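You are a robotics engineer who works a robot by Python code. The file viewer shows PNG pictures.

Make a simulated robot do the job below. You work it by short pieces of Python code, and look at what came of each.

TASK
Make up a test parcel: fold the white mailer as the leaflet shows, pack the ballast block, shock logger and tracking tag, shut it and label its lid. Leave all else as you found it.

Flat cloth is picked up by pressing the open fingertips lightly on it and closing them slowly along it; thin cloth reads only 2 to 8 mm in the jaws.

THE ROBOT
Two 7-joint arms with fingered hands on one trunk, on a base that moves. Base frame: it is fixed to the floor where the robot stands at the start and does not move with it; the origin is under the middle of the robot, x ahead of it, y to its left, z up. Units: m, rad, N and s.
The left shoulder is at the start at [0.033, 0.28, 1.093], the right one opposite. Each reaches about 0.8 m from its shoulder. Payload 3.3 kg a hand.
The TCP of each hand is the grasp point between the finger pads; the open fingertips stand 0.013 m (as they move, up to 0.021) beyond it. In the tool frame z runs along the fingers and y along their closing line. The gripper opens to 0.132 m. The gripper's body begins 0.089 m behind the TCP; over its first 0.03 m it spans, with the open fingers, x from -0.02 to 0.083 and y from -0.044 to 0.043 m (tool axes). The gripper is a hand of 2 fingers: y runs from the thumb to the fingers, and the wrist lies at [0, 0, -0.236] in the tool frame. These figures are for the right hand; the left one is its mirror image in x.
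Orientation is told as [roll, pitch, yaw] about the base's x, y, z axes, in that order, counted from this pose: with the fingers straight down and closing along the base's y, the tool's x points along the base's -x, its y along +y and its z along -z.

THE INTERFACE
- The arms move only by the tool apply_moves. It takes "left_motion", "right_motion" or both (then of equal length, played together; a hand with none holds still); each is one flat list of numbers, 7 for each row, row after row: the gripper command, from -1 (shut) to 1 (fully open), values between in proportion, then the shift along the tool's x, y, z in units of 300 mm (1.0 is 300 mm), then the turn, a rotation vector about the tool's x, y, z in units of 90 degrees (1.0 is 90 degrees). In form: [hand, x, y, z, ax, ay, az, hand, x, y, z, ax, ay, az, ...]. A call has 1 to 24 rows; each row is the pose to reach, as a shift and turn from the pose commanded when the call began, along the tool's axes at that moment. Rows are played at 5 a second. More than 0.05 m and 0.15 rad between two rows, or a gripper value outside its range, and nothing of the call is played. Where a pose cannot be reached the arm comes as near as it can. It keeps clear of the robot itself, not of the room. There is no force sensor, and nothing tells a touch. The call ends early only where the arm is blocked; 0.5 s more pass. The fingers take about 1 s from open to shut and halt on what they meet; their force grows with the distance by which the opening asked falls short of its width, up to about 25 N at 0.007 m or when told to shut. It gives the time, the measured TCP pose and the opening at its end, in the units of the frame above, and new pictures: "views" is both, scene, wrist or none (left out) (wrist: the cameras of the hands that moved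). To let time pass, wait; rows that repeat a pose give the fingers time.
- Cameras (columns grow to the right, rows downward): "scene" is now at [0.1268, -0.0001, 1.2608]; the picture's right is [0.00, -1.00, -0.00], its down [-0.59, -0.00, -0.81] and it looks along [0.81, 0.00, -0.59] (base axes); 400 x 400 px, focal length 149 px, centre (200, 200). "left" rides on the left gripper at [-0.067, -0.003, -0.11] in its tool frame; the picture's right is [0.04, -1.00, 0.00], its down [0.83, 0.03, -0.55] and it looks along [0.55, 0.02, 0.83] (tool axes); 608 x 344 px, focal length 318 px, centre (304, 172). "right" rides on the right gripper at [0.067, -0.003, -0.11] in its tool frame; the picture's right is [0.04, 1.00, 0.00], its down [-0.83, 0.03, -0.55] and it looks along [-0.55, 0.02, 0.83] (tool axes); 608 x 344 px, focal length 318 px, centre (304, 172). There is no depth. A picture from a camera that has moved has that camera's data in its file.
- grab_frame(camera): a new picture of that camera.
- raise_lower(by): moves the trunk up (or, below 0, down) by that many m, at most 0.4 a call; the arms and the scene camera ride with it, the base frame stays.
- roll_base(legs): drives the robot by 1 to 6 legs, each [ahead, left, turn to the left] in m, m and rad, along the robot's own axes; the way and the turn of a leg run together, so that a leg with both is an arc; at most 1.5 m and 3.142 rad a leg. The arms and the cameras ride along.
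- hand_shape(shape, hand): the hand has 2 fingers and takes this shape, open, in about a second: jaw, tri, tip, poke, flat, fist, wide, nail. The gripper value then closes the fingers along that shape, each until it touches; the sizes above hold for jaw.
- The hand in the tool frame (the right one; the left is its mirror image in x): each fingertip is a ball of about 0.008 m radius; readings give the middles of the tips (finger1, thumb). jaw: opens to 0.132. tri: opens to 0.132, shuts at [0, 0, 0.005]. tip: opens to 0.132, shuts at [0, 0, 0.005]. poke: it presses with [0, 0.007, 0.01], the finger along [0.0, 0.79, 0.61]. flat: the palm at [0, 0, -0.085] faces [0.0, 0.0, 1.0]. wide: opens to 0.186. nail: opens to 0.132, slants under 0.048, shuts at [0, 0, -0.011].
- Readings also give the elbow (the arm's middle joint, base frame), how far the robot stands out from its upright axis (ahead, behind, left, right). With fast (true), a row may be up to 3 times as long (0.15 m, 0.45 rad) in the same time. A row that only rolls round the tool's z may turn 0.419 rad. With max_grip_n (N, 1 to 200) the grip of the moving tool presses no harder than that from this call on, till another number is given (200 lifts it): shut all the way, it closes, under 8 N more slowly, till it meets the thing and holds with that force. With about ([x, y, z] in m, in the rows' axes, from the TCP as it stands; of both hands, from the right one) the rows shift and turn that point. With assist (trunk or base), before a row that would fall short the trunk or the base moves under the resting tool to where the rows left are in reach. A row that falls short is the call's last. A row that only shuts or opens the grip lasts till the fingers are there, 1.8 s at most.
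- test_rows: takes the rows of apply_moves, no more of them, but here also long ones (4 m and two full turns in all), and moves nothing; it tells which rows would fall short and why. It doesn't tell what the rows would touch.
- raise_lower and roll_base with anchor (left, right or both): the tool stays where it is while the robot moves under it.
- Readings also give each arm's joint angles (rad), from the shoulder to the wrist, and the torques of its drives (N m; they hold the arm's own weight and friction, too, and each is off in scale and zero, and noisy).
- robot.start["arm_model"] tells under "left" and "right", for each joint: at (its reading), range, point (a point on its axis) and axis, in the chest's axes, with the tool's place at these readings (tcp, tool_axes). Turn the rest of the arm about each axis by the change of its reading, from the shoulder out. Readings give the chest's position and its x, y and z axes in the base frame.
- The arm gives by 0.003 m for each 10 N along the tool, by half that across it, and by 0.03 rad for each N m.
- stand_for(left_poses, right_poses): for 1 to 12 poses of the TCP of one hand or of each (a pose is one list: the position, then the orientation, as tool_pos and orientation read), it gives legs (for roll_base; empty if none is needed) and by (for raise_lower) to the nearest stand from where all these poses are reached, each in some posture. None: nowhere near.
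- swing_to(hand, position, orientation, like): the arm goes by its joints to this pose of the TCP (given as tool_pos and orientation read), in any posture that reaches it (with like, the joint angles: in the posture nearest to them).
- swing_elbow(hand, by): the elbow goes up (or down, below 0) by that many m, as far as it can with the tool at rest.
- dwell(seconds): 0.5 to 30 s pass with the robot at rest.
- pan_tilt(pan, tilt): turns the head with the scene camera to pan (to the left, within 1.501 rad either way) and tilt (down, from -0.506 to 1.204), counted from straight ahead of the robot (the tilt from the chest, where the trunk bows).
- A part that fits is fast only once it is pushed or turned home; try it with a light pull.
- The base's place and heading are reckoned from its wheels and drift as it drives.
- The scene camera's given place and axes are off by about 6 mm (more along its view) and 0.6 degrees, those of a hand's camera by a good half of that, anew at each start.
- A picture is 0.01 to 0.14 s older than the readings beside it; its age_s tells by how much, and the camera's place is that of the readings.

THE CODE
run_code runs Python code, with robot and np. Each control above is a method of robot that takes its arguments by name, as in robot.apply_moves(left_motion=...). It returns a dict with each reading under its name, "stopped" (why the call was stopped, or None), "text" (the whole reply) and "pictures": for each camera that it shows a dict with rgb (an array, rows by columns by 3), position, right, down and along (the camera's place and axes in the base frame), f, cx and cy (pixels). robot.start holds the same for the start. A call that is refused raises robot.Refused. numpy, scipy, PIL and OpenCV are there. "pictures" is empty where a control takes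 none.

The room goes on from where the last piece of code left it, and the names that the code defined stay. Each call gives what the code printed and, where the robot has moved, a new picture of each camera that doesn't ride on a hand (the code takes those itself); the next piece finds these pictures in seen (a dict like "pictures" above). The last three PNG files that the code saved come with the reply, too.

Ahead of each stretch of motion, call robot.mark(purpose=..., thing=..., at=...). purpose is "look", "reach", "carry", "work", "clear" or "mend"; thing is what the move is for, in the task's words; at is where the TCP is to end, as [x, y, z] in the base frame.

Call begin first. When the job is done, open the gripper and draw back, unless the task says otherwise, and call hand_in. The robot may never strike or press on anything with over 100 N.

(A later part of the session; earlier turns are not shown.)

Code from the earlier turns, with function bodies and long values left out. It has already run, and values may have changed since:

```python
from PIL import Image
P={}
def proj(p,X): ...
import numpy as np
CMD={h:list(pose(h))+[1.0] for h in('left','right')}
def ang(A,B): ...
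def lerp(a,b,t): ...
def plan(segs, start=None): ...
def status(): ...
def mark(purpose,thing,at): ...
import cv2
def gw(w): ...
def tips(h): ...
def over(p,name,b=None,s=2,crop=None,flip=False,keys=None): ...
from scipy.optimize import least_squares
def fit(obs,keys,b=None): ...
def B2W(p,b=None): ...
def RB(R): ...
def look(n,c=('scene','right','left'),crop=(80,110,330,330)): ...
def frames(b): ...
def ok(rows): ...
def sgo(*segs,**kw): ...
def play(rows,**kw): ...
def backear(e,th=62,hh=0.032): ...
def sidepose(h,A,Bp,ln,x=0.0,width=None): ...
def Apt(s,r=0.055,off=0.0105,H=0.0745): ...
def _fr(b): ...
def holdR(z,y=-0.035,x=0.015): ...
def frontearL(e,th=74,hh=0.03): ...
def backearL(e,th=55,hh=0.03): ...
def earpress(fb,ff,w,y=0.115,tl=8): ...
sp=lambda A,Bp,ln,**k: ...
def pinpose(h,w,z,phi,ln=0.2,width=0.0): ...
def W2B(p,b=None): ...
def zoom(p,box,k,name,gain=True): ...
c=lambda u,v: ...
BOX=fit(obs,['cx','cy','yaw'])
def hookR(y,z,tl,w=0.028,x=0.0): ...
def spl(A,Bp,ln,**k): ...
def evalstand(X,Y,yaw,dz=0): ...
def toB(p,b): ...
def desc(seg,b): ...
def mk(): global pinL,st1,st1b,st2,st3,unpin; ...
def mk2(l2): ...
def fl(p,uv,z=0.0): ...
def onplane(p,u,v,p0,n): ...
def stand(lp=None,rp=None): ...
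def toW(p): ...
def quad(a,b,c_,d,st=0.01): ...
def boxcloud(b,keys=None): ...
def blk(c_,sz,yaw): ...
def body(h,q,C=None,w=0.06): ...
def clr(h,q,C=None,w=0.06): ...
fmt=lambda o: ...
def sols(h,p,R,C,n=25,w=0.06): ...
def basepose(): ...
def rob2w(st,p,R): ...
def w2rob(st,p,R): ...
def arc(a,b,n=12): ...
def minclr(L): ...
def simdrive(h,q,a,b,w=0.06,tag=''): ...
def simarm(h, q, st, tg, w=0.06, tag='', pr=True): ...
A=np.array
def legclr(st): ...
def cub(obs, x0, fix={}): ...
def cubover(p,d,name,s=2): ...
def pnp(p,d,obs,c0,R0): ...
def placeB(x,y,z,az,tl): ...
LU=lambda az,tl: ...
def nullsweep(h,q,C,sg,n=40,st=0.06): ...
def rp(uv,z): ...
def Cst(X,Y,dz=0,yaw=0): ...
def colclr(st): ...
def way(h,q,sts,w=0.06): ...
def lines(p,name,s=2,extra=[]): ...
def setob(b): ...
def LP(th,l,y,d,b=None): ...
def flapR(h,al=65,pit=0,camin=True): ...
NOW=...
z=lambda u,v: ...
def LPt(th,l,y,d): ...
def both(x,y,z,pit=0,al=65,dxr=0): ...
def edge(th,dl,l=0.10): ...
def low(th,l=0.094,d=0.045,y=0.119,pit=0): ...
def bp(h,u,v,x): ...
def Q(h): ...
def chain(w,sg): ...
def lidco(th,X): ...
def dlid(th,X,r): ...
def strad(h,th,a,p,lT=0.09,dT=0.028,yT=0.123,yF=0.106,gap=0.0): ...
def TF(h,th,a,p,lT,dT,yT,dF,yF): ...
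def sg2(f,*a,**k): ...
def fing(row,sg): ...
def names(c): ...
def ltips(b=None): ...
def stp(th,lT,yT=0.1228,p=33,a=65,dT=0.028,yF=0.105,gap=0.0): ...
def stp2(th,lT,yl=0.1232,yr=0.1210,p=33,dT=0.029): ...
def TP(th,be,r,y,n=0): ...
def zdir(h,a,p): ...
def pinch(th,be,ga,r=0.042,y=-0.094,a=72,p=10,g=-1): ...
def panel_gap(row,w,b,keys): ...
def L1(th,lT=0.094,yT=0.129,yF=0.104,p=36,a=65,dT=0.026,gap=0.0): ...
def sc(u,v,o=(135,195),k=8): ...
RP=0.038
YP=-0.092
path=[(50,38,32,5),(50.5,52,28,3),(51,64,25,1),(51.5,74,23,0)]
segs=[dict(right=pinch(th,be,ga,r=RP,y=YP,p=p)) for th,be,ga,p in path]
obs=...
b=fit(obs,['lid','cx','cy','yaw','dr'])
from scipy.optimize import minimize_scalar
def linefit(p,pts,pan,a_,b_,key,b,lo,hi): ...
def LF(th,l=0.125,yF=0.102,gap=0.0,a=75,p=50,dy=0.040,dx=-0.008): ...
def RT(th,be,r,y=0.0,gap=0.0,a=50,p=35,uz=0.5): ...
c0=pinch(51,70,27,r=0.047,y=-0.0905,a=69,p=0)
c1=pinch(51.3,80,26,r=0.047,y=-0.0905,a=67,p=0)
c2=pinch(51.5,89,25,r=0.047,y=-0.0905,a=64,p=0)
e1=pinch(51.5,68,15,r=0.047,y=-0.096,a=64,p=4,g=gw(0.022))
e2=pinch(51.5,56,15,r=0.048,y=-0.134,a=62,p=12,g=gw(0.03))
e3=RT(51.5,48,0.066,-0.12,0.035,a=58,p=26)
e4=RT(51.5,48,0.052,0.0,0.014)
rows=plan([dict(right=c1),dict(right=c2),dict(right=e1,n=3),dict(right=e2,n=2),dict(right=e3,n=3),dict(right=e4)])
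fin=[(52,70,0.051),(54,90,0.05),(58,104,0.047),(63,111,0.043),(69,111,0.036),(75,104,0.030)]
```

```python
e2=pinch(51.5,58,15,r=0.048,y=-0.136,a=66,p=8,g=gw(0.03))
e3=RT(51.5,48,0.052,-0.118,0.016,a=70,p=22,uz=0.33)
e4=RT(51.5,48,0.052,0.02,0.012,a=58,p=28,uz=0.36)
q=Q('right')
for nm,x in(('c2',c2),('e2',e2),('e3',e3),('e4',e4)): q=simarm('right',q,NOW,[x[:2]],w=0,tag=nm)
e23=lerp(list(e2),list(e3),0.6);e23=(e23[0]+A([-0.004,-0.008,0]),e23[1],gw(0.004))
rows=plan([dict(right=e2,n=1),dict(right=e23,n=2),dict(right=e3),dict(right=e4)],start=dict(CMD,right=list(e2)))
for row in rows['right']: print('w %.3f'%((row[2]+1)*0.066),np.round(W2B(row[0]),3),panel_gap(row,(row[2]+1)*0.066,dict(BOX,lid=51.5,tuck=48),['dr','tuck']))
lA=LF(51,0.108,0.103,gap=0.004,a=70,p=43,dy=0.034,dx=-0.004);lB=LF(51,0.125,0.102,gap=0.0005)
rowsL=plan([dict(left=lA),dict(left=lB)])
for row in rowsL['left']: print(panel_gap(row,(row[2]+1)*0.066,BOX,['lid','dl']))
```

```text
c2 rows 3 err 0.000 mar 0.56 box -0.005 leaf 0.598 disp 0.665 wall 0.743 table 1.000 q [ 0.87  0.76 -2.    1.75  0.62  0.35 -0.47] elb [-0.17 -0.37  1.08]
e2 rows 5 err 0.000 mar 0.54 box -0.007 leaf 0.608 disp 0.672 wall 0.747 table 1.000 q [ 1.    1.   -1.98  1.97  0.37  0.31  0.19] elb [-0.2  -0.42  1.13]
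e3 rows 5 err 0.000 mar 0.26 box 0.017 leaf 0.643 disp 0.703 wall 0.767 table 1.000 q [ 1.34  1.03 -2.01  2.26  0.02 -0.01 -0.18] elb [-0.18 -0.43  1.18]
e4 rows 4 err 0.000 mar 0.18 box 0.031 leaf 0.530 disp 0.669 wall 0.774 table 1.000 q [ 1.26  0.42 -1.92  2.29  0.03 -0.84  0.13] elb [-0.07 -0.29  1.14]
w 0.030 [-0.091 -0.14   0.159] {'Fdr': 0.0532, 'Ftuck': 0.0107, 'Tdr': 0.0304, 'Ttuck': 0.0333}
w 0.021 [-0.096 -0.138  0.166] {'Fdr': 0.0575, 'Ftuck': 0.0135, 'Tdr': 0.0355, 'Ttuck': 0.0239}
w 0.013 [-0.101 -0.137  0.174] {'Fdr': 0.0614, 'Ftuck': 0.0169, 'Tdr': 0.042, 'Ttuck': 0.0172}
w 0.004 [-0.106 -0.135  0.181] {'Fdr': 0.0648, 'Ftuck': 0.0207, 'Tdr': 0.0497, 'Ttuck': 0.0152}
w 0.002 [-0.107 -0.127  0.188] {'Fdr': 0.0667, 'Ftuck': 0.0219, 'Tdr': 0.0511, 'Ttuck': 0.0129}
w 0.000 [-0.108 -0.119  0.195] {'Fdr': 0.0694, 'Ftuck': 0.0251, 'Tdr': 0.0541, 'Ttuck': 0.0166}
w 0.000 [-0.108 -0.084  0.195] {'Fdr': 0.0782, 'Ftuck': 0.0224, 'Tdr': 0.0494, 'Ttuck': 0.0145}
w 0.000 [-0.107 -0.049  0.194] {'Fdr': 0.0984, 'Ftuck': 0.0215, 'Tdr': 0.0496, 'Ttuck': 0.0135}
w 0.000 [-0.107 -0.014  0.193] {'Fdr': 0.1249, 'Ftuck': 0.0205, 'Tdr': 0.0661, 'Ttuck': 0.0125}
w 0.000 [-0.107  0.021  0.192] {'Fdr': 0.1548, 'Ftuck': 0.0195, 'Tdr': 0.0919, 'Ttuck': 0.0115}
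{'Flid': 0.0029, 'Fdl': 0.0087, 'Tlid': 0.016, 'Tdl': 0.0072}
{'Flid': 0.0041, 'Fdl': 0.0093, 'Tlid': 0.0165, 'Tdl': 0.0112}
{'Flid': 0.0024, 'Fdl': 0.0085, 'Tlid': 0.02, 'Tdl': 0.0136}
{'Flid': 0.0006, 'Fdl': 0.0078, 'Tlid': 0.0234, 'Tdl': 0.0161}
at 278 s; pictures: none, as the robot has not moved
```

```python
mark('work','tuck of the mailer',c2[0])
sgo(dict(right=c1,left=lA),dict(right=c2,left=lB))
status()
mark('reach','middle of the tuck',e4[0])
sgo(dict(right=e1,n=3),dict(right=e2,n=2),dict(right=e23,n=2))
BOX.update(lid=51.2,tuck=48);status();ltips()
_=look(90,crop=(110,170,270,300))
```

```text
left p [0.0643 0.253  0.9273] err [-1.  -0.8 -0.7] aerr 0.002 w 0.0365 q [1.328, 1.105, -1.581, 2.147, -0.738, -0.08, 1.257] tq [9.67, 1.86, 6.39, 1.73, 0.72, 0.13, 0.01]
right p [0.0097 0.0317 0.9205] err [-1.6 -0.9  1.4] aerr 0.017 w 0.0001 q [0.855, 0.754, -1.991, 1.756, 0.618, 0.361, -0.471] tq [6.85, 2.04, 3.79, 1.36, 1.14, -0.28, -0.31]
left p [0.0642 0.2528 0.9259] err [-1.  -1.  -2.1] aerr 0.004 w 0.0367 q [1.33, 1.105, -1.581, 2.145, -0.738, -0.077, 1.255] tq [8.86, 2.21, 5.84, 2.02, 0.56, 0.21, 0.05]
right p [-0.0165 -0.0116  0.9606] err [ 0.2 -2.2 -1.2] aerr 0.005 w 0.0072 q [1.211, 1.063, -2.028, 2.164, 0.161, 0.147, -0.086] tq [6.68, 0.29, 3.87, 1.88, 0.85, 0.34, 0.08]
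left w 0.0367 cmd 0.0362 [[-0.0006, 0.0274, 0.0054], [0.0002, -0.0259, 0.0046]] [[0.1251, 0.0996, -0.0082], [0.1097, 0.1405, 0.0224]]
right w 0.0072 cmd 0.0040 [[0.0003, 0.0104, 0.0043], [-0.0002, -0.0104, 0.0039]] [[0.2204, -0.1288, 0.0359], [0.2019, -0.1382, 0.0343]]
at 281 s; pictures: scene, scene.png, right.png, left.png
```

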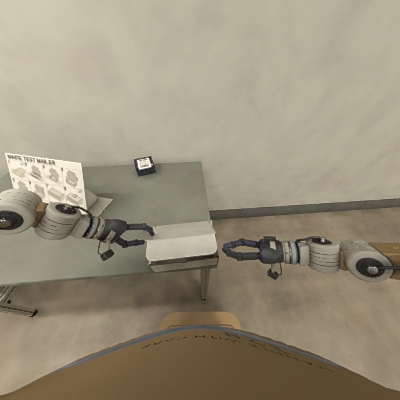

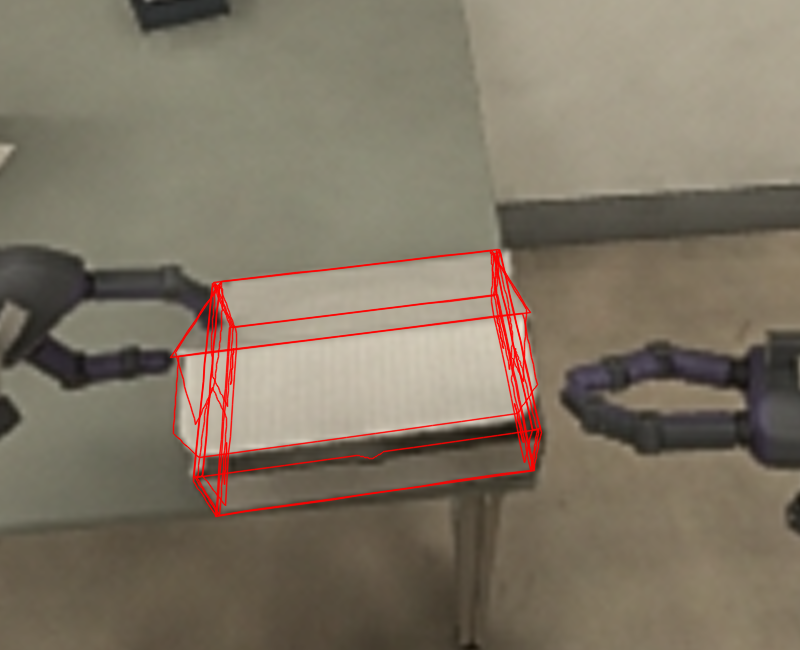

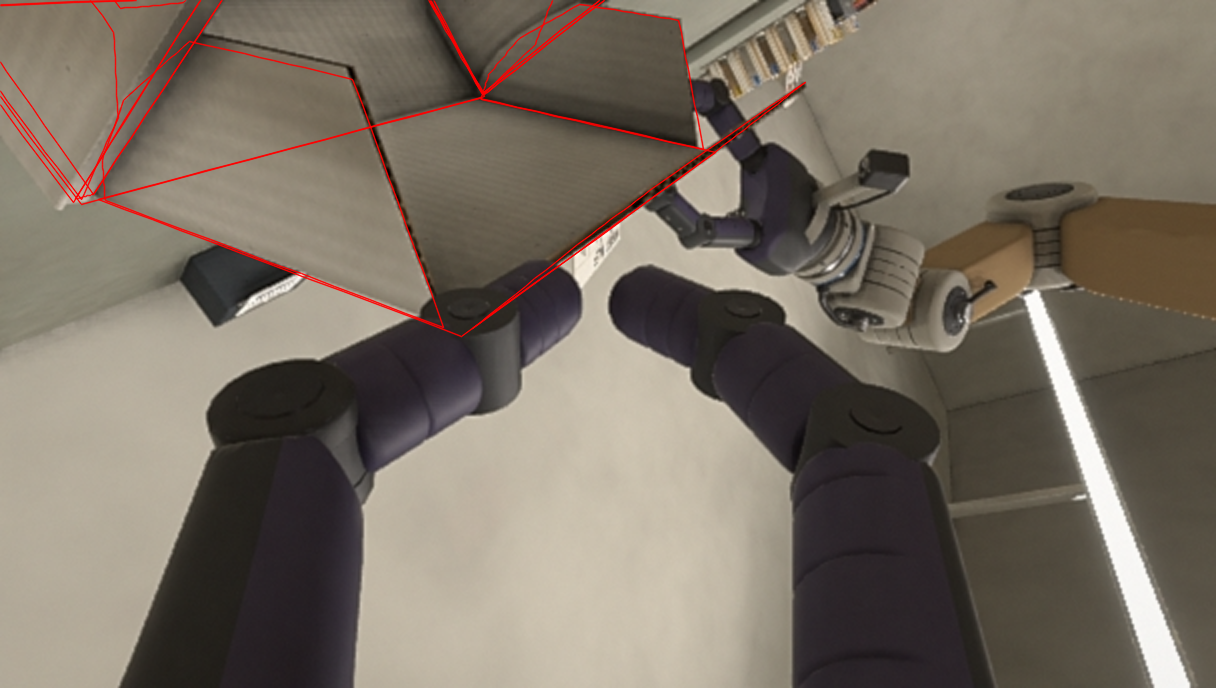

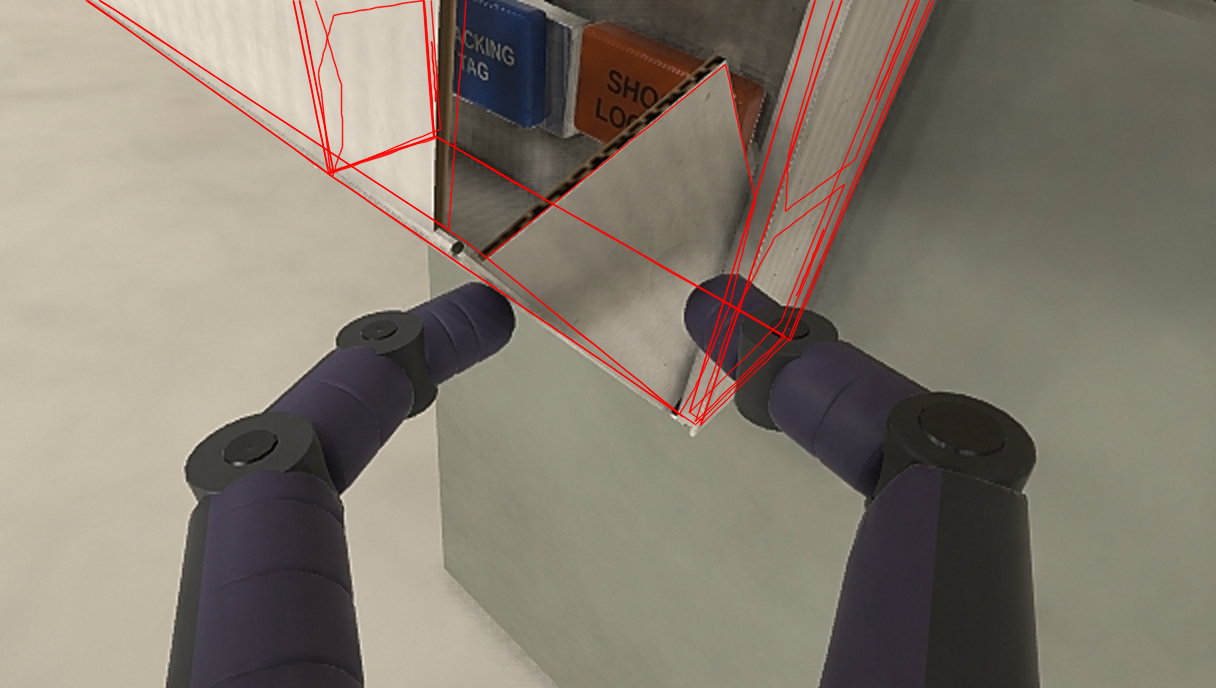

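```python
BOX.update(yaw=0.032,cx=0.0828,cy=0.1295);setob(BOX)
def RT2(th,be,r,gap=0.0,k=0.0): return RT(th,be,r,0.02,gap,a=58-7*k,p=28+2*k,uz=0.36+0.22*k)
fin=[(51.5,55,0.052,0),(52,70,0.052,0.15),(53.5,86,0.051,0.4),(56.5,99,0.049,0.65),(60,109,0.046,0.85)]
fin2=[(64,112,0.042,1),(69,111,0.036,1),(75,104,0.030,1)]
for th,be,r_,k in fin+fin2:
    row=RT2(th,be,r_,0,k);g=panel_gap(row,0,dict(BOX,lid=th,tuck=be),['tuck','f'])
    L,rr=chain(0,-1);X=row[0]+L@row[1].T;c=(np.c_[X,np.ones(len(X))]@np.linalg.inv(frames(dict(BOX,lid=th,tuck=be))['tuck']).T)
    print(th,be,g,np.round((-c[:,2]-rr-0.0015)[[0,6,12,18,24]],4))
segs=[dict(right=e3),dict(right=e4)]+[dict(right=RT2(th,be,r_,0,k),left=LF(th),v=0.012) for th,be,r_,k in fin]
mark('work','tuck of the mailer',segs[-1]['right'][0])
sgo(*segs);BOX.update(lid=60,tuck=109);status();ltips()
_=look(91,crop=(110,170,270,300))
```

```text
51.5 55 {'Ftuck': 0.0086, 'Ff': 0.0949, 'Ttuck': -0.0005, 'Tf': 0.0865} [-0.0005  0.0024  0.0048  0.0058  0.0067]
52 70 {'Ftuck': 0.0107, 'Ff': 0.0801, 'Ttuck': -0.0007, 'Tf': 0.0713} [-0.0007  0.0023  0.0048  0.0053  0.0058]
53.5 86 {'Ftuck': 0.0115, 'Ff': 0.0632, 'Ttuck': -0.0007, 'Tf': 0.0541} [-0.0007  0.0024  0.0049  0.0054  0.0058]
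56.5 99 {'Ftuck': 0.0104, 'Ff': 0.0479, 'Ttuck': -0.0007, 'Tf': 0.0388} [-0.0007  0.0026  0.0053  0.0063  0.0072]
60 109 {'Ftuck': 0.0083, 'Ff': 0.0369, 'Ttuck': -0.0005, 'Tf': 0.0281} [-0.0005  0.0029  0.0057  0.0074  0.0089]
64 112 {'Ftuck': 0.0065, 'Ff': 0.0296, 'Ttuck': -0.0004, 'Tf': 0.0203} [-0.0004  0.0031  0.0061  0.0086  0.0106]
69 111 {'Ftuck': 0.0059, 'Ff': 0.022, 'Ttuck': -0.0004, 'Tf': 0.0122} [-0.0004  0.003   0.0059  0.0083  0.0103]
75 104 {'Ftuck': 0.006, 'Ff': 0.0136, 'Ttuck': -0.0004, 'Tf': 0.0023} [-0.0004  0.0031  0.0059  0.0084  0.0104]
left p [0.0533 0.2542 0.9115] err [ 0.2  0.9 -0.8] aerr 0.004 w 0.0374 q [1.274, 1.115, -1.597, 2.154, -0.691, -0.11, 1.21] tq [7.13, 2.37, 4.83, 2.86, 0.15, 0.51, -0.02]
right p [-0.0019  0.1484  0.8984] err [-2.1 -0.8 -0.6] aerr 0.006 w 0.0002 q [0.983, 0.372, -1.918, 2.063, 0.253, -0.819, 0.089] tq [8.13, -1.18, 5.2, 1.0, 1.22, -0.26, 0.05]
left w 0.0374 cmd 0.0362 [[0.0001, 0.0281, 0.0058], [0.0002, -0.0259, 0.0046]] [[0.1243, 0.1009, -0.0098], [0.1145, 0.1422, 0.0236]]
right w 0.0002 cmd 0.0000 [[0.0004, 0.0063, 0.0048], [-0.0003, -0.0036, 0.0032]] [[0.167, 0.0295, 0.0448], [0.1616, 0.0212, 0.0464]]
at 285 s; pictures: scene, scene.png, right.png, left.png
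```

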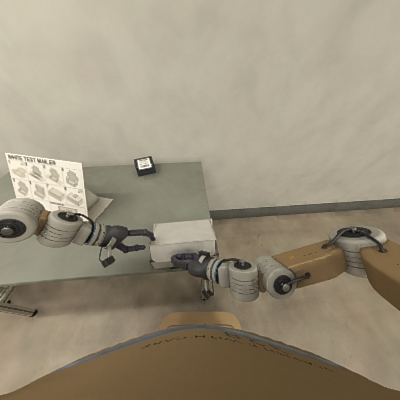

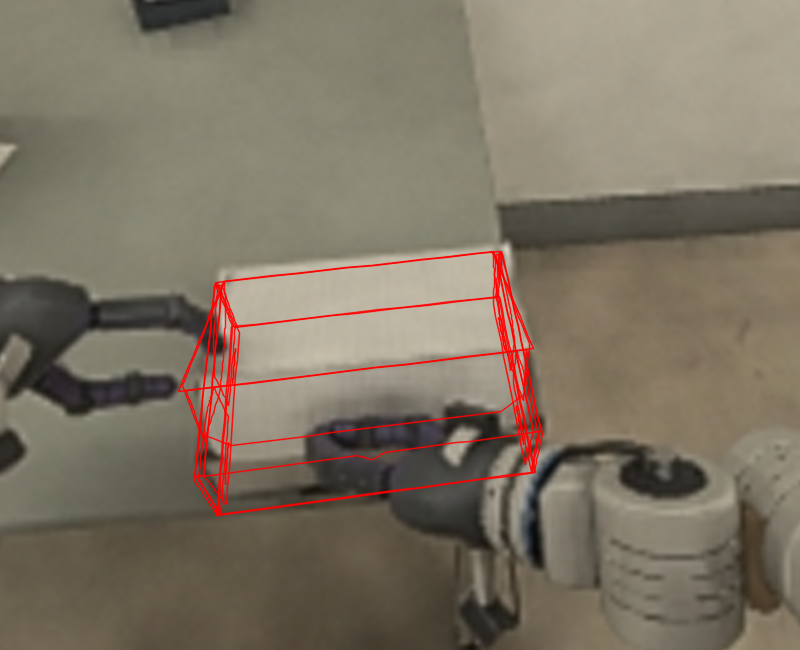

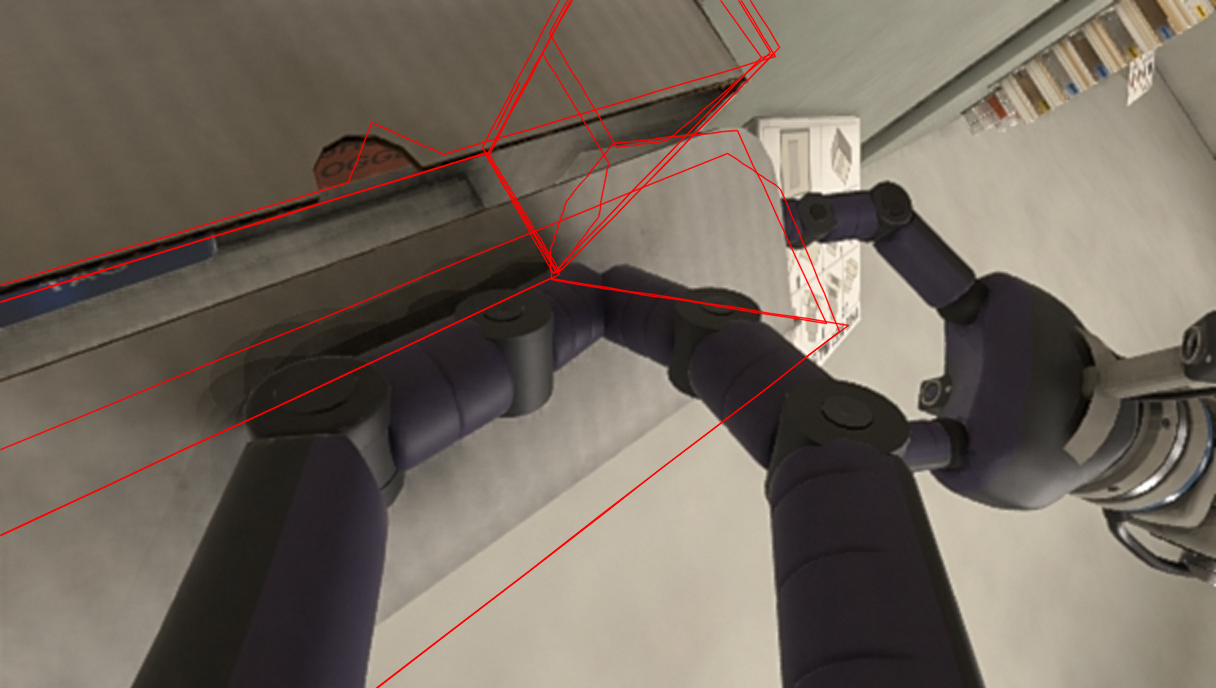

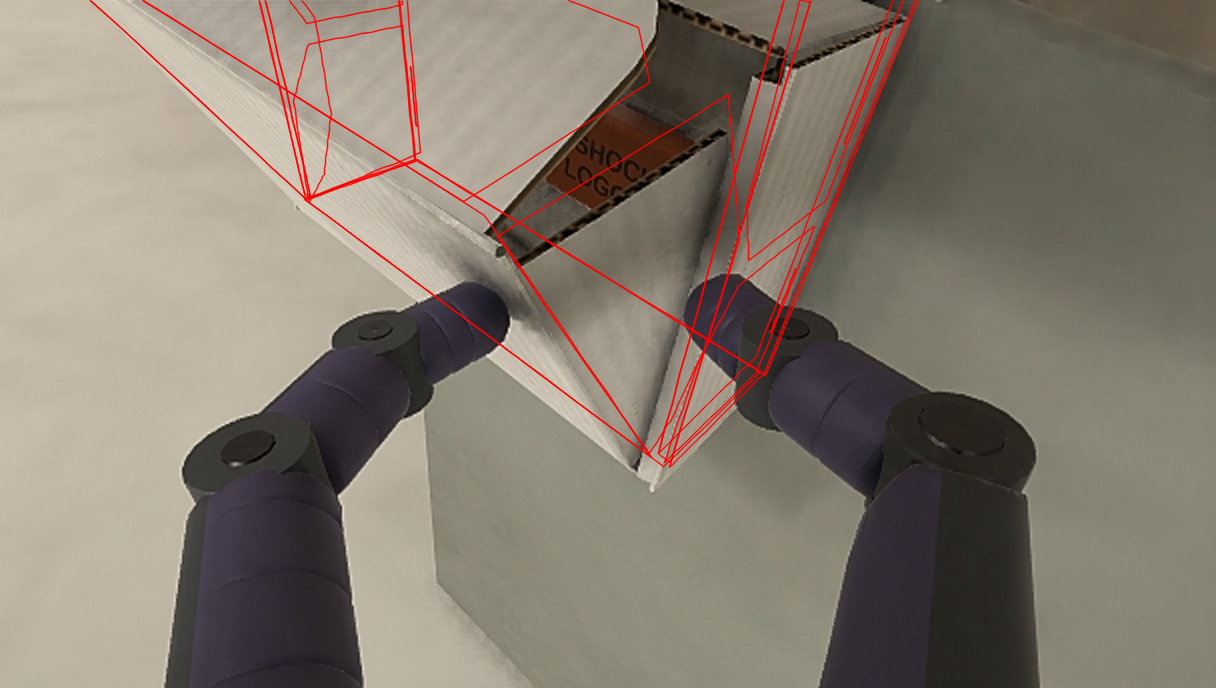

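```python
def fit2(pts,lns,keys,b=None,pr=True):
    b=dict(b or BOX)
    def f(v):
        b.update(zip(keys,v));F=frames(b);o=[]
        for p,s,k,x,y,uv in pts: o+=list(proj(p,(F[k]@[x,y,0,1])[:3])-A(uv)/s)
        for p,s,k,a_,b_,qs in lns:
            u=proj(p,A([(F[k]@[*a_,0,1])[:3],(F[k]@[*b_,0,1])[:3]]));d=(u[1]-u[0])/np.linalg.norm(u[1]-u[0])
            o+=[d[0]*(q[1]/s-u[0][1])-d[1]*(q[0]/s-u[0][0]) for q in qs]
        return A(o)
    o=least_squares(f,[b[k] for k in keys],x_scale=[0.01 if k in('cx','cy','z') else 0.1 if k=='yaw' else 10 for k in keys]);f(o.x)
    if pr: print({k:round(float(b[k]),4) for k in keys},'res',np.round(o.fun,1))
    return b
l,r_=P['l91'],P['r91']
pts=[(l,2,'lid',0.162,0.117,(499,251)),(l,2,'lid',0,0.117,(638,470)),(l,2,'dl',0.129,0.063,(724,131)),(l,2,'f',-0.0735,0.123,(784,52)),(l,2,'lid',0,-0.117,(300,207)),(r_,2,'f',-0.0735,0.123,(745,80))]
lns=[(l,2,'tuck',(0,0.112),(0.04,0.112),[(505,213),(620,82)]),(r_,2,'tuck',(0.063,-0.02),(0.063,0.09),[(0,380),(690,132)]),(r_,2,'lid',(0.162,-0.02),(0.162,0.09),[(380,620),(690,398)]),(r_,2,'f',(-0.0735,-0.04),(-0.0735,0.1),[(0,298),(300,203)])]
b=fit2(pts,lns,['lid','tuck','cx','cy','yaw','f','z'])
b=fit2(pts,lns,['lid','tuck','cx','cy','yaw','f'])
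F=frames(b);Bi=np.linalg.inv(F['base'])
print('tuck tip',(Bi@F['tuck']@[0.063,0,0,1])[:3],'wall top',(Bi@F['f']@[-0.0735,0.05,0,1])[:3])
Ti=np.linalg.inv(F['tuck']);print([np.round((Ti@np.r_[t,1])[:3],4) for t in tips('right')]);ltips(b)
over(r_,'right.png',b);over(l,'left.png',b)
```

```text
{'lid': 63.493, 'tuck': 89.4791, 'cx': 0.0922, 'cy': 0.1239, 'yaw': -0.0099, 'f': 88.919, 'z': 0.7801} res [ 7.5 -8.3 -4.3 -3.2  0.2  2.6 -3.3 -1.1  2.3 -2.  -0.7  0.7  0.5 -4.6 -5.1 -6.6  1.3  1.   2.6 -2.1]
{'lid': 63.8185, 'tuck': 88.9073, 'cx': 0.092, 'cy': 0.1239, 'yaw': -0.0138, 'f': 88.237} res [ 7.6 -8.3 -5.4 -2.7  0.2  3.3 -3.3 -1.9  1.2 -2.4  1.   1.2  0.5 -4.5 -4.6 -6.7  0.7  0.6  1.5 -3.1]
tuck tip [-0.0917  0.      0.089 ] wall top [-0.0848  0.05    0.0735]
[array([ 0.0386,  0.0311, -0.0163]), array([ 0.0403,  0.023 , -0.0106])]
left w 0.0374 cmd 0.0362 [[0.0001, 0.0281, 0.0058], [0.0002, -0.0259, 0.0046]] [[0.1358, 0.1054, -0.012], [0.1299, 0.1462, 0.0229]]
right w 0.0002 cmd 0.0000 [[0.0004, 0.0063, 0.0048], [-0.0003, -0.0036, 0.0032]] [[0.179, 0.0311, 0.0382], [0.1734, 0.023, 0.0401]]
at 285 s; pictures: right.png, left.png
```

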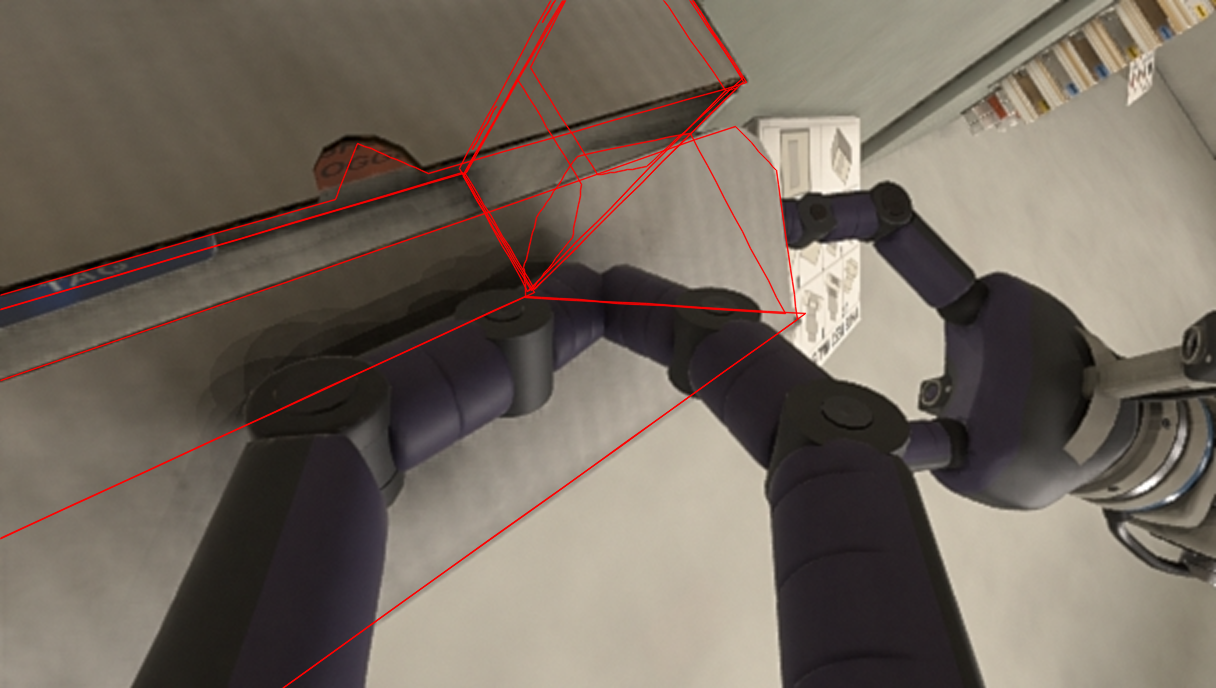

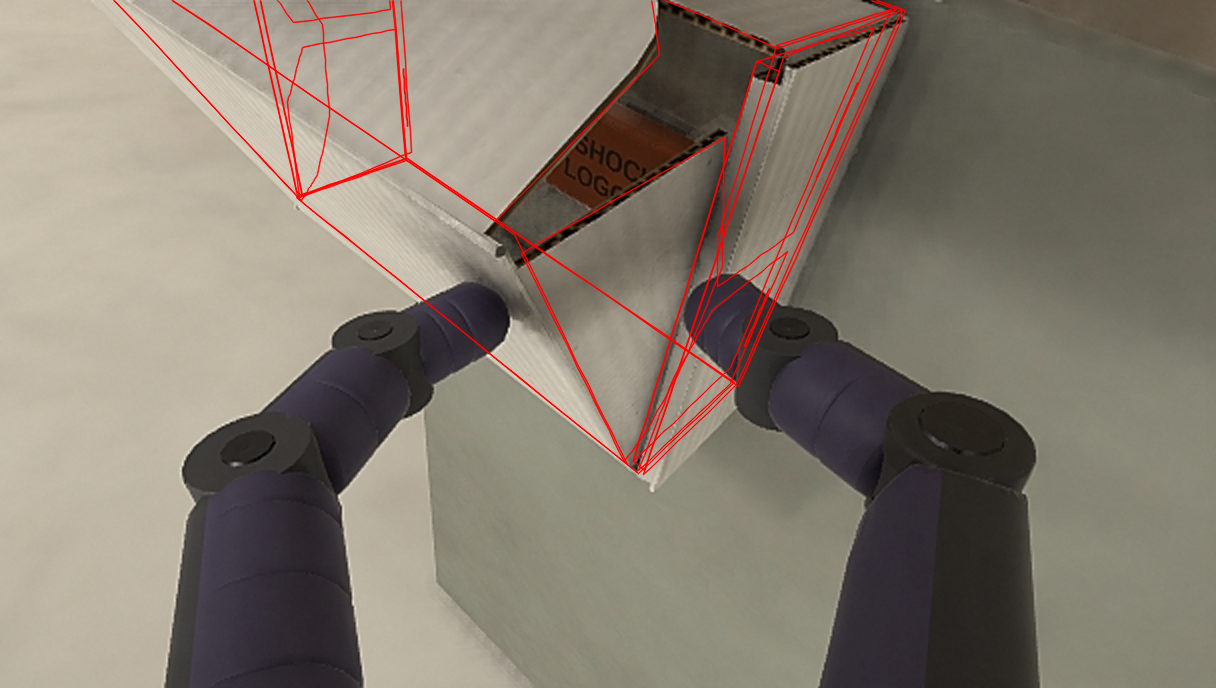

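```python
BOX.update(b);BOX.update(cy=0.1250);setob(BOX)
def LB(x,y,z,a=85,p=50,dx=0.12,g=-1):
    zz=zdir('left',a,p);D=A([dx,1,0.]);D[2]=-(D@zz)/zz[2];u=-D/np.linalg.norm(D);R=np.c_[np.cross(u,zz),u,zz]
    return (B2W(A([x,y,z])-0.005*zz),RB(R),g)
k1=(CMD['left'][0]+A([0.012,0,0.014]),CMD['left'][1],gw(0.02))
k2=LB(0.085,0.092,0.112);k3=LB(0.102,0.080,0.085);k4=LB(0.101,0.078,0.056);k5=LB(0.0945,0.078,0.055)
rows=plan([dict(left=x) for x in (k1,k2,k3,k4,k5)])
for row in rows['left']: print(np.round(W2B(row[0]),3),panel_gap(row,(row[2]+1)*0.066,BOX,['lid','b','sl']))
q=simarm('left',Q('left'),NOW,[x[:2] for x in (k1,k2,k3,k4,k5)],w=0)
print(ok(rows))
```

```text
[-0.029  0.128  0.145] {'Flid': 0.0147, 'Fb': 0.1237, 'Fsl': 0.0726, 'Tlid': 0.0125, 'Tb': 0.1182, 'Tsl': 0.0496}
[-0.     0.12   0.138] {'Flid': 0.0184, 'Fb': 0.0973, 'Fsl': 0.0652, 'Tlid': 0.005, 'Tb': 0.0884, 'Tsl': 0.0422}
[0.028 0.112 0.131] {'Flid': 0.0223, 'Fb': 0.0719, 'Fsl': 0.0587, 'Tlid': 0.0063, 'Tb': 0.0607, 'Tsl': 0.0366}
[0.056 0.103 0.123] {'Flid': 0.0262, 'Fb': 0.0491, 'Fsl': 0.0535, 'Tlid': 0.0139, 'Tb': 0.0367, 'Tsl': 0.0334}
[0.085 0.095 0.116] {'Flid': 0.0304, 'Fb': 0.0341, 'Fsl': 0.0499, 'Tlid': 0.0214, 'Tb': 0.0235, 'Tsl': 0.0318}
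[0.102 0.083 0.089] {'Flid': 0.0155, 'Fb': 0.0155, 'Fsl': 0.0473, 'Tlid': 0.0116, 'Tb': 0.0116, 'Tsl': 0.0163}
[0.101 0.081 0.06 ] {'Flid': 0.0062, 'Fb': 0.0062, 'Fsl': 0.0423, 'Tlid': 0.0112, 'Tb': 0.0078, 'Tsl': 0.0072}
[0.094 0.081 0.059] {'Flid': -0.0003, 'Fb': -0.0003, 'Fsl': 0.0406, 'Tlid': 0.0066, 'Tb': 0.0013, 'Tsl': 0.0008}
 rows 8 err 0.000 mar 0.40 box 0.001 leaf 0.215 disp 0.398 wall 0.544 table 0.102 q [ 1.31  0.5  -1.72  1.07 -0.71  0.43  0.66] elb [-0.01  0.47  1.16]
True
at 285 s; pictures: scene
```

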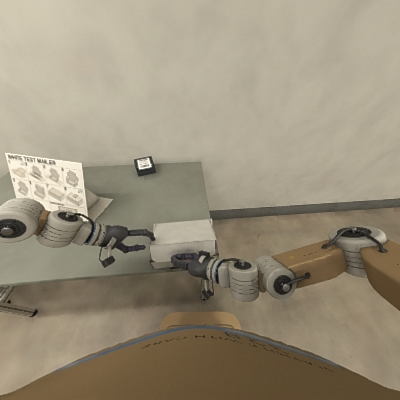

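```python
k1=(CMD['left'][0]+A([0.012,0.002,0.020]),CMD['left'][1],gw(0.02));k2=LB(0.085,0.092,0.118)
mark('reach','back wall of the mailer',k5[0])
sgo(*[dict(left=x) for x in (k1,k2,k3,k4,k5)],max_grip_n=30)
pR,RR,_=CMD['right']
def dB(v): return B2W(v)-B2W([0,0,0])
base0=TP(63.8,88.9,0.040,0,0.0095)
d1=dB(TP(63.5,99,0.040,0,0.0095)-base0+[0.001,0,0]);d2=dB(TP(63.5,108,0.040,0,0.0095)-base0+[0.003,0,0])
print(d1,d2)
mark('work','tuck of the mailer',pR+d2)
sgo(dict(right=(pR+d1,RR,-1),n=2),dict(right=(pR+d2,RR,-1),n=2))
BOX.update(lid=63.5,tuck=108);status();ltips()
_=look(92,crop=(110,170,270,300))
```

```text
[ 0.0071 -0.0001 -0.0033] [ 0.0149 -0.0002 -0.0062]
left p [0.1891 0.2035 0.8401] err [ 1.8 -1.4  0.3] aerr 0.002 w 0.0 q [1.309, 0.531, -1.73, 1.108, -0.696, 0.415, 0.67] tq [11.39, 0.86, 3.97, 2.95, -0.79, 0.93, 0.02]
right p [0.0132 0.1472 0.8932] err [-1.9 -1.8  0.4] aerr 0.005 w 0.0002 q [1.011, 0.367, -1.92, 2.011, 0.22, -0.77, 0.14] tq [7.99, -0.79, 4.55, 1.05, 1.02, -0.35, 0.01]
left w 0.0 cmd 0.0000 [[0.0, 0.0086, 0.0051], [-0.0002, -0.0009, 0.0029]] [[-0.0174, 0.0699, 0.0057], [-0.0199, 0.0786, 0.0093]]
right w 0.0002 cmd 0.0000 [[0.0004, 0.0063, 0.0048], [0.0005, -0.0035, 0.0031]] [[0.163, 0.029, 0.0371], [0.1577, 0.0209, 0.0396]]
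at 288 s; pictures: scene, scene.png, right.png, left.png
```

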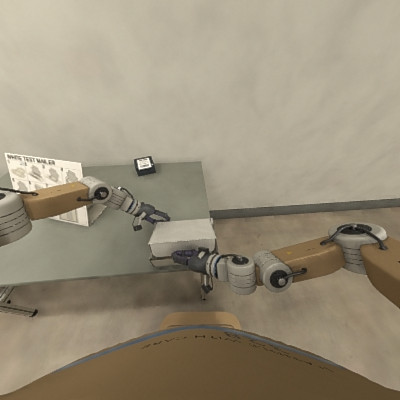

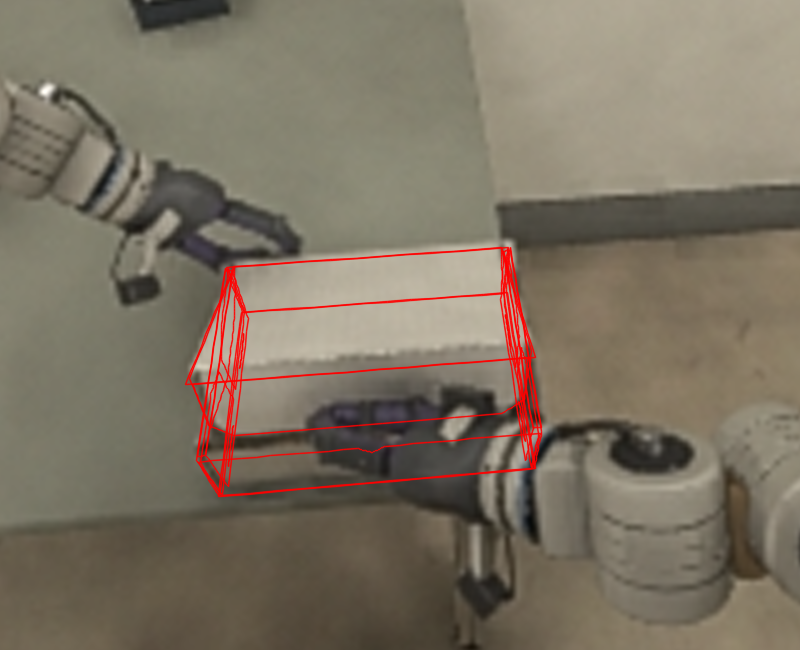

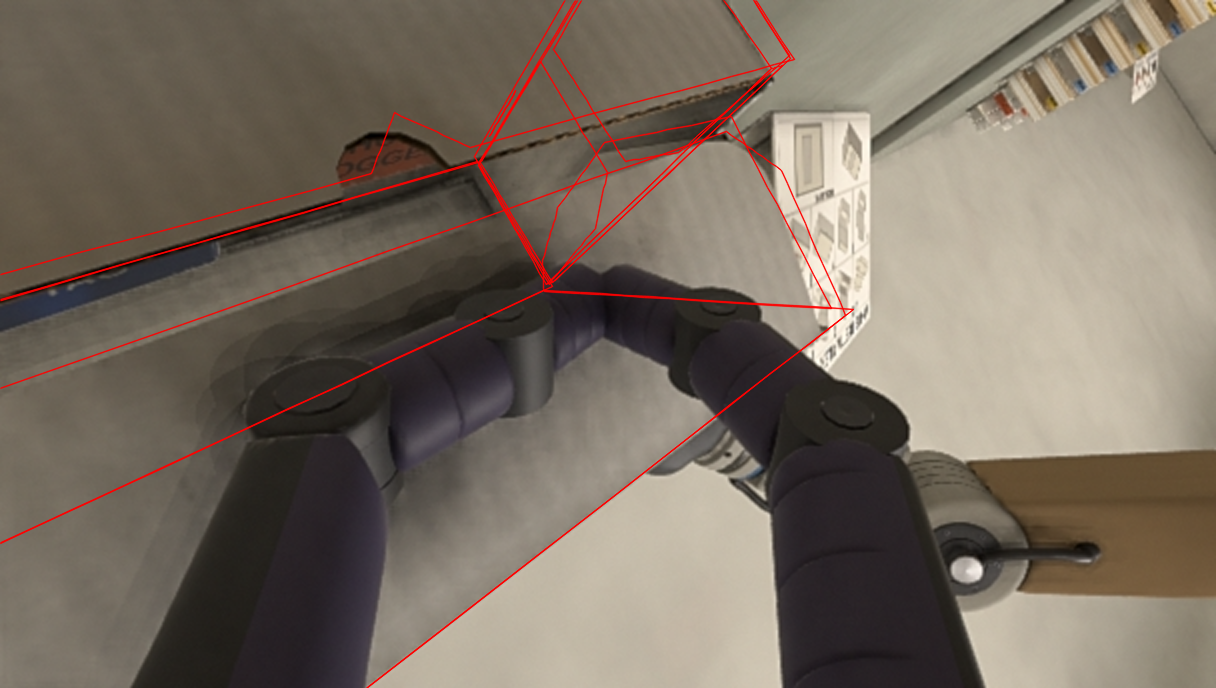

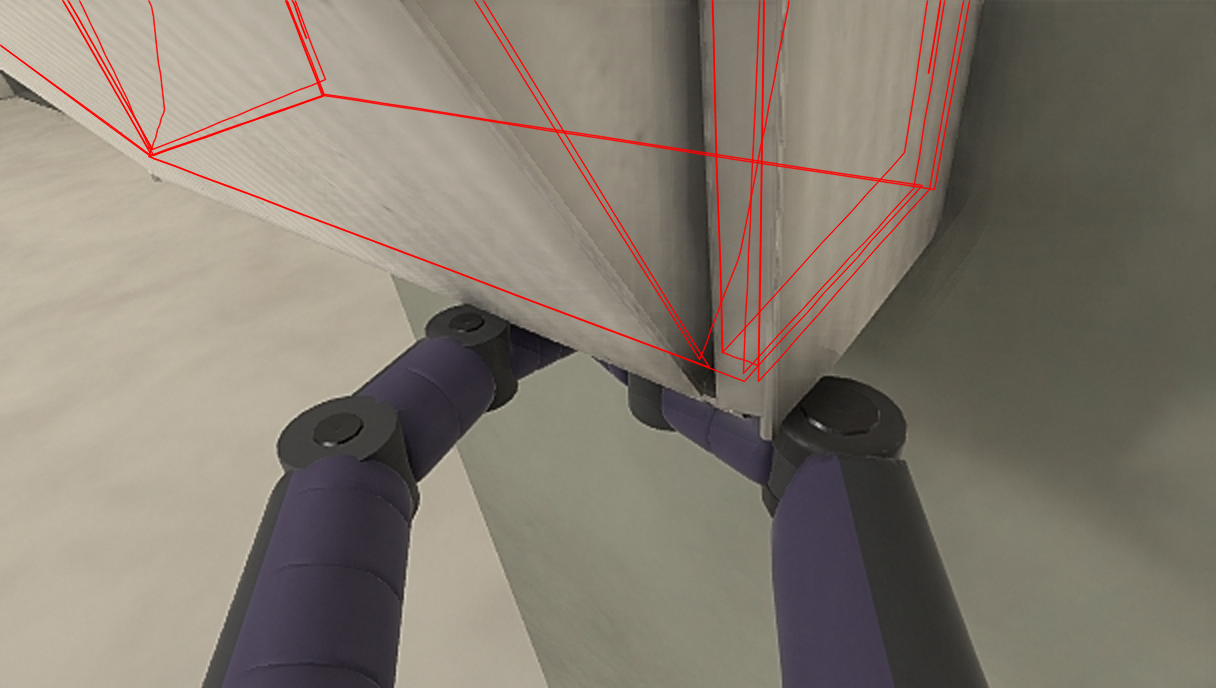

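```python
l,r_=P['l92'],P['r92']
Image.fromarray(cv2.resize(r_['rgb'][:200,:440],None,fx=3,fy=3,interpolation=cv2.INTER_CUBIC)).save('z.png')
pts=[(l,2,'lid',0,0.117,(700,394)),(l,2,'lid',0,-0.117,(160,181)),(r_,2,'f',-0.0735,0.123,(772,77)),(r_,2,'f',-0.0735,0.0,(393,180))]
lns=[(l,2,'lid',(0,0.117),(0.1,0.117),[(415,5),(600,265)]),(r_,2,'tuck',(0.063,-0.02),(0.063,0.09),[(0,392),(700,142)]),(r_,2,'lid',(0.162,-0.02),(0.162,0.09),[(385,655),(690,432)]),(r_,2,'f',(-0.0735,-0.04),(-0.0735,0.1),[(0,302),(300,213)])]
b=fit2(pts,lns,['lid','tuck','cx','cy','yaw','f'])
F=frames(b);Bi=np.linalg.inv(F['base'])
print('tuck tip',(Bi@F['tuck']@[0.063,0,0,1])[:3],'wall top',(Bi@F['f']@[-0.0735,0.05,0,1])[:3])
Ti=np.linalg.inv(F['tuck']);print([np.round((Ti@np.r_[t,1])[:3],4) for t in tips('right')])
over(r_,'right.png',b);over(P['s92'],'scene.png',b,s=8,crop=(135,195,235,280))
```

```text
{'lid': 64.0118, 'tuck': 97.1854, 'cx': 0.0996, 'cy': 0.1212, 'yaw': -0.0099, 'f': 87.405} res [-3.8  0.9  1.4 -1.4 -0.1 -0.7  0.8  2.5 -2.1 -0.6 -2.5 -1.3  0.4  3.6  1.2  0.3]
tuck tip [-0.0834  0.      0.0848] wall top [-0.0858  0.05    0.0734]
[array([ 0.0377,  0.0331, -0.0129]), array([ 0.0409,  0.025 , -0.0081])]
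at 288 s; pictures: z.png, right.png, scene.png
```

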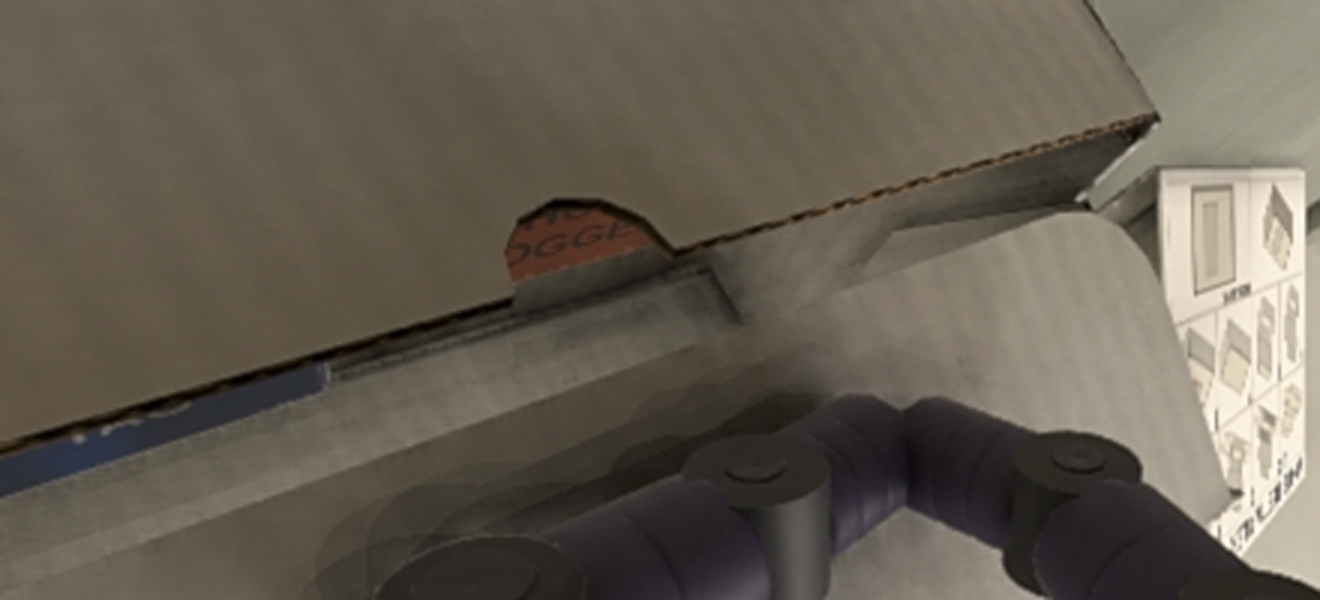

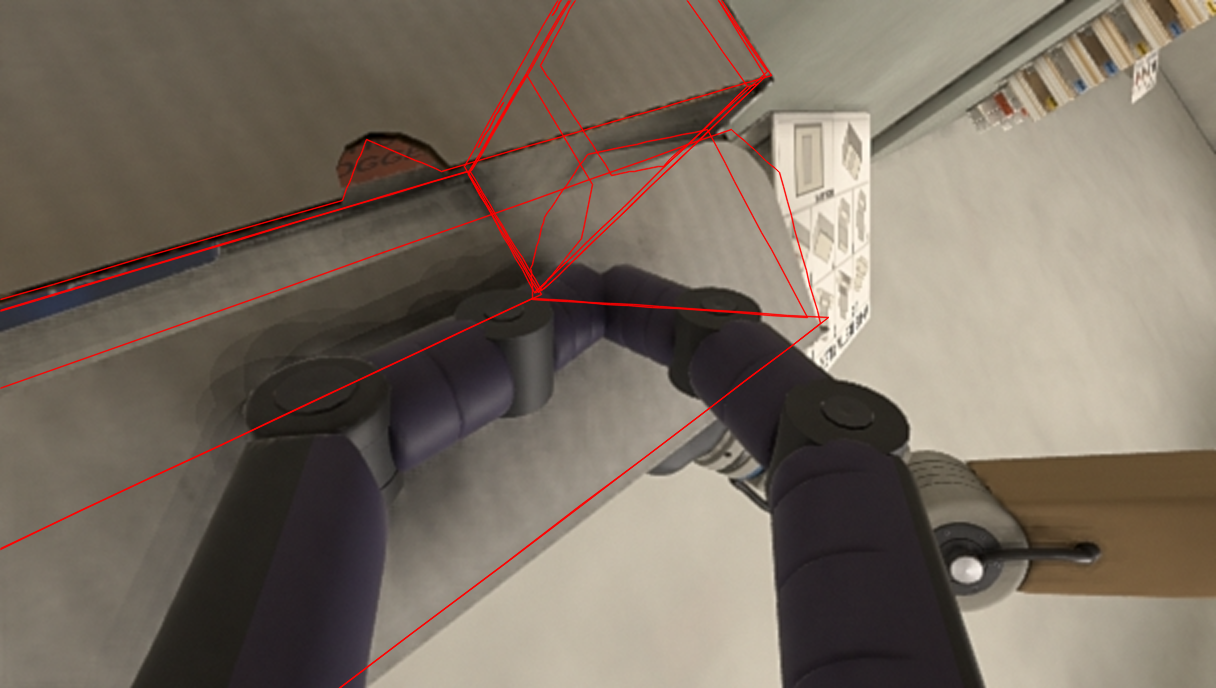

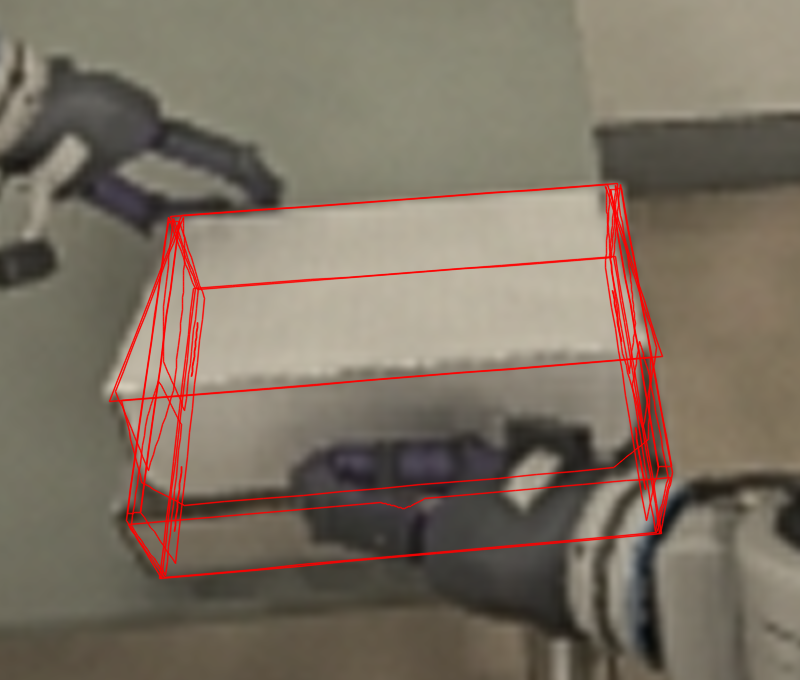

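```python
BOX.update(b);setob(BOX)
pR,RR,_=CMD['right'];base0=TP(64,97.2,0.0405,0,0.0095)
ds=[dB(TP(th,be,0.0405,0,0.0095)-base0+[0.001,0,0]) for th,be in((64,108),(67,109),(70.5,108))]
print(ds)
mark('work','tuck of the mailer',pR+ds[-1])
sgo(*[dict(right=(pR+d,RR,-1),n=2) for d in ds])
BOX.update(lid=70.5,tuck=108);status();ltips()
_=look(93,crop=(110,170,270,300))
Image.fromarray(cv2.resize(P['r93']['rgb'],None,fx=2,fy=2,interpolation=cv2.INTER_CUBIC)).save('left.png')
```

```text
[array([ 0.008 , -0.0001, -0.0035]), array([ 0.0072, -0.0001, -0.0122]), array([ 0.0054, -0.0001, -0.0219])]
left p [0.1898 0.2042 0.8383] err [ 2.5 -0.7 -1.5] aerr 0.002 w 0.0 q [1.307, 0.532, -1.728, 1.112, -0.696, 0.414, 0.672] tq [12.05, 1.17, 4.52, 2.49, -0.4, 0.67, 0.04]
right p [0.0201 0.1479 0.8722] err [-0.4 -1.   1.3] aerr 0.008 w 0.0002 q [0.972, 0.356, -1.932, 1.927, 0.253, -0.703, 0.11] tq [7.48, -1.01, 4.23, 1.82, 1.0, -0.2, 0.03]
left w 0.0 cmd 0.0000 [[0.0, 0.0086, 0.0051], [0.0001, -0.001, 0.0034]] [[-0.0108, 0.0741, 0.0117], [-0.0133, 0.0825, 0.0159]]
right w 0.0002 cmd 0.0000 [[0.0004, 0.0063, 0.0048], [0.0005, -0.0035, 0.0031]] [[0.1599, 0.0338, 0.037], [0.155, 0.0257, 0.0401]]
at 290 s; pictures: scene, scene.png, right.png, left.png
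```

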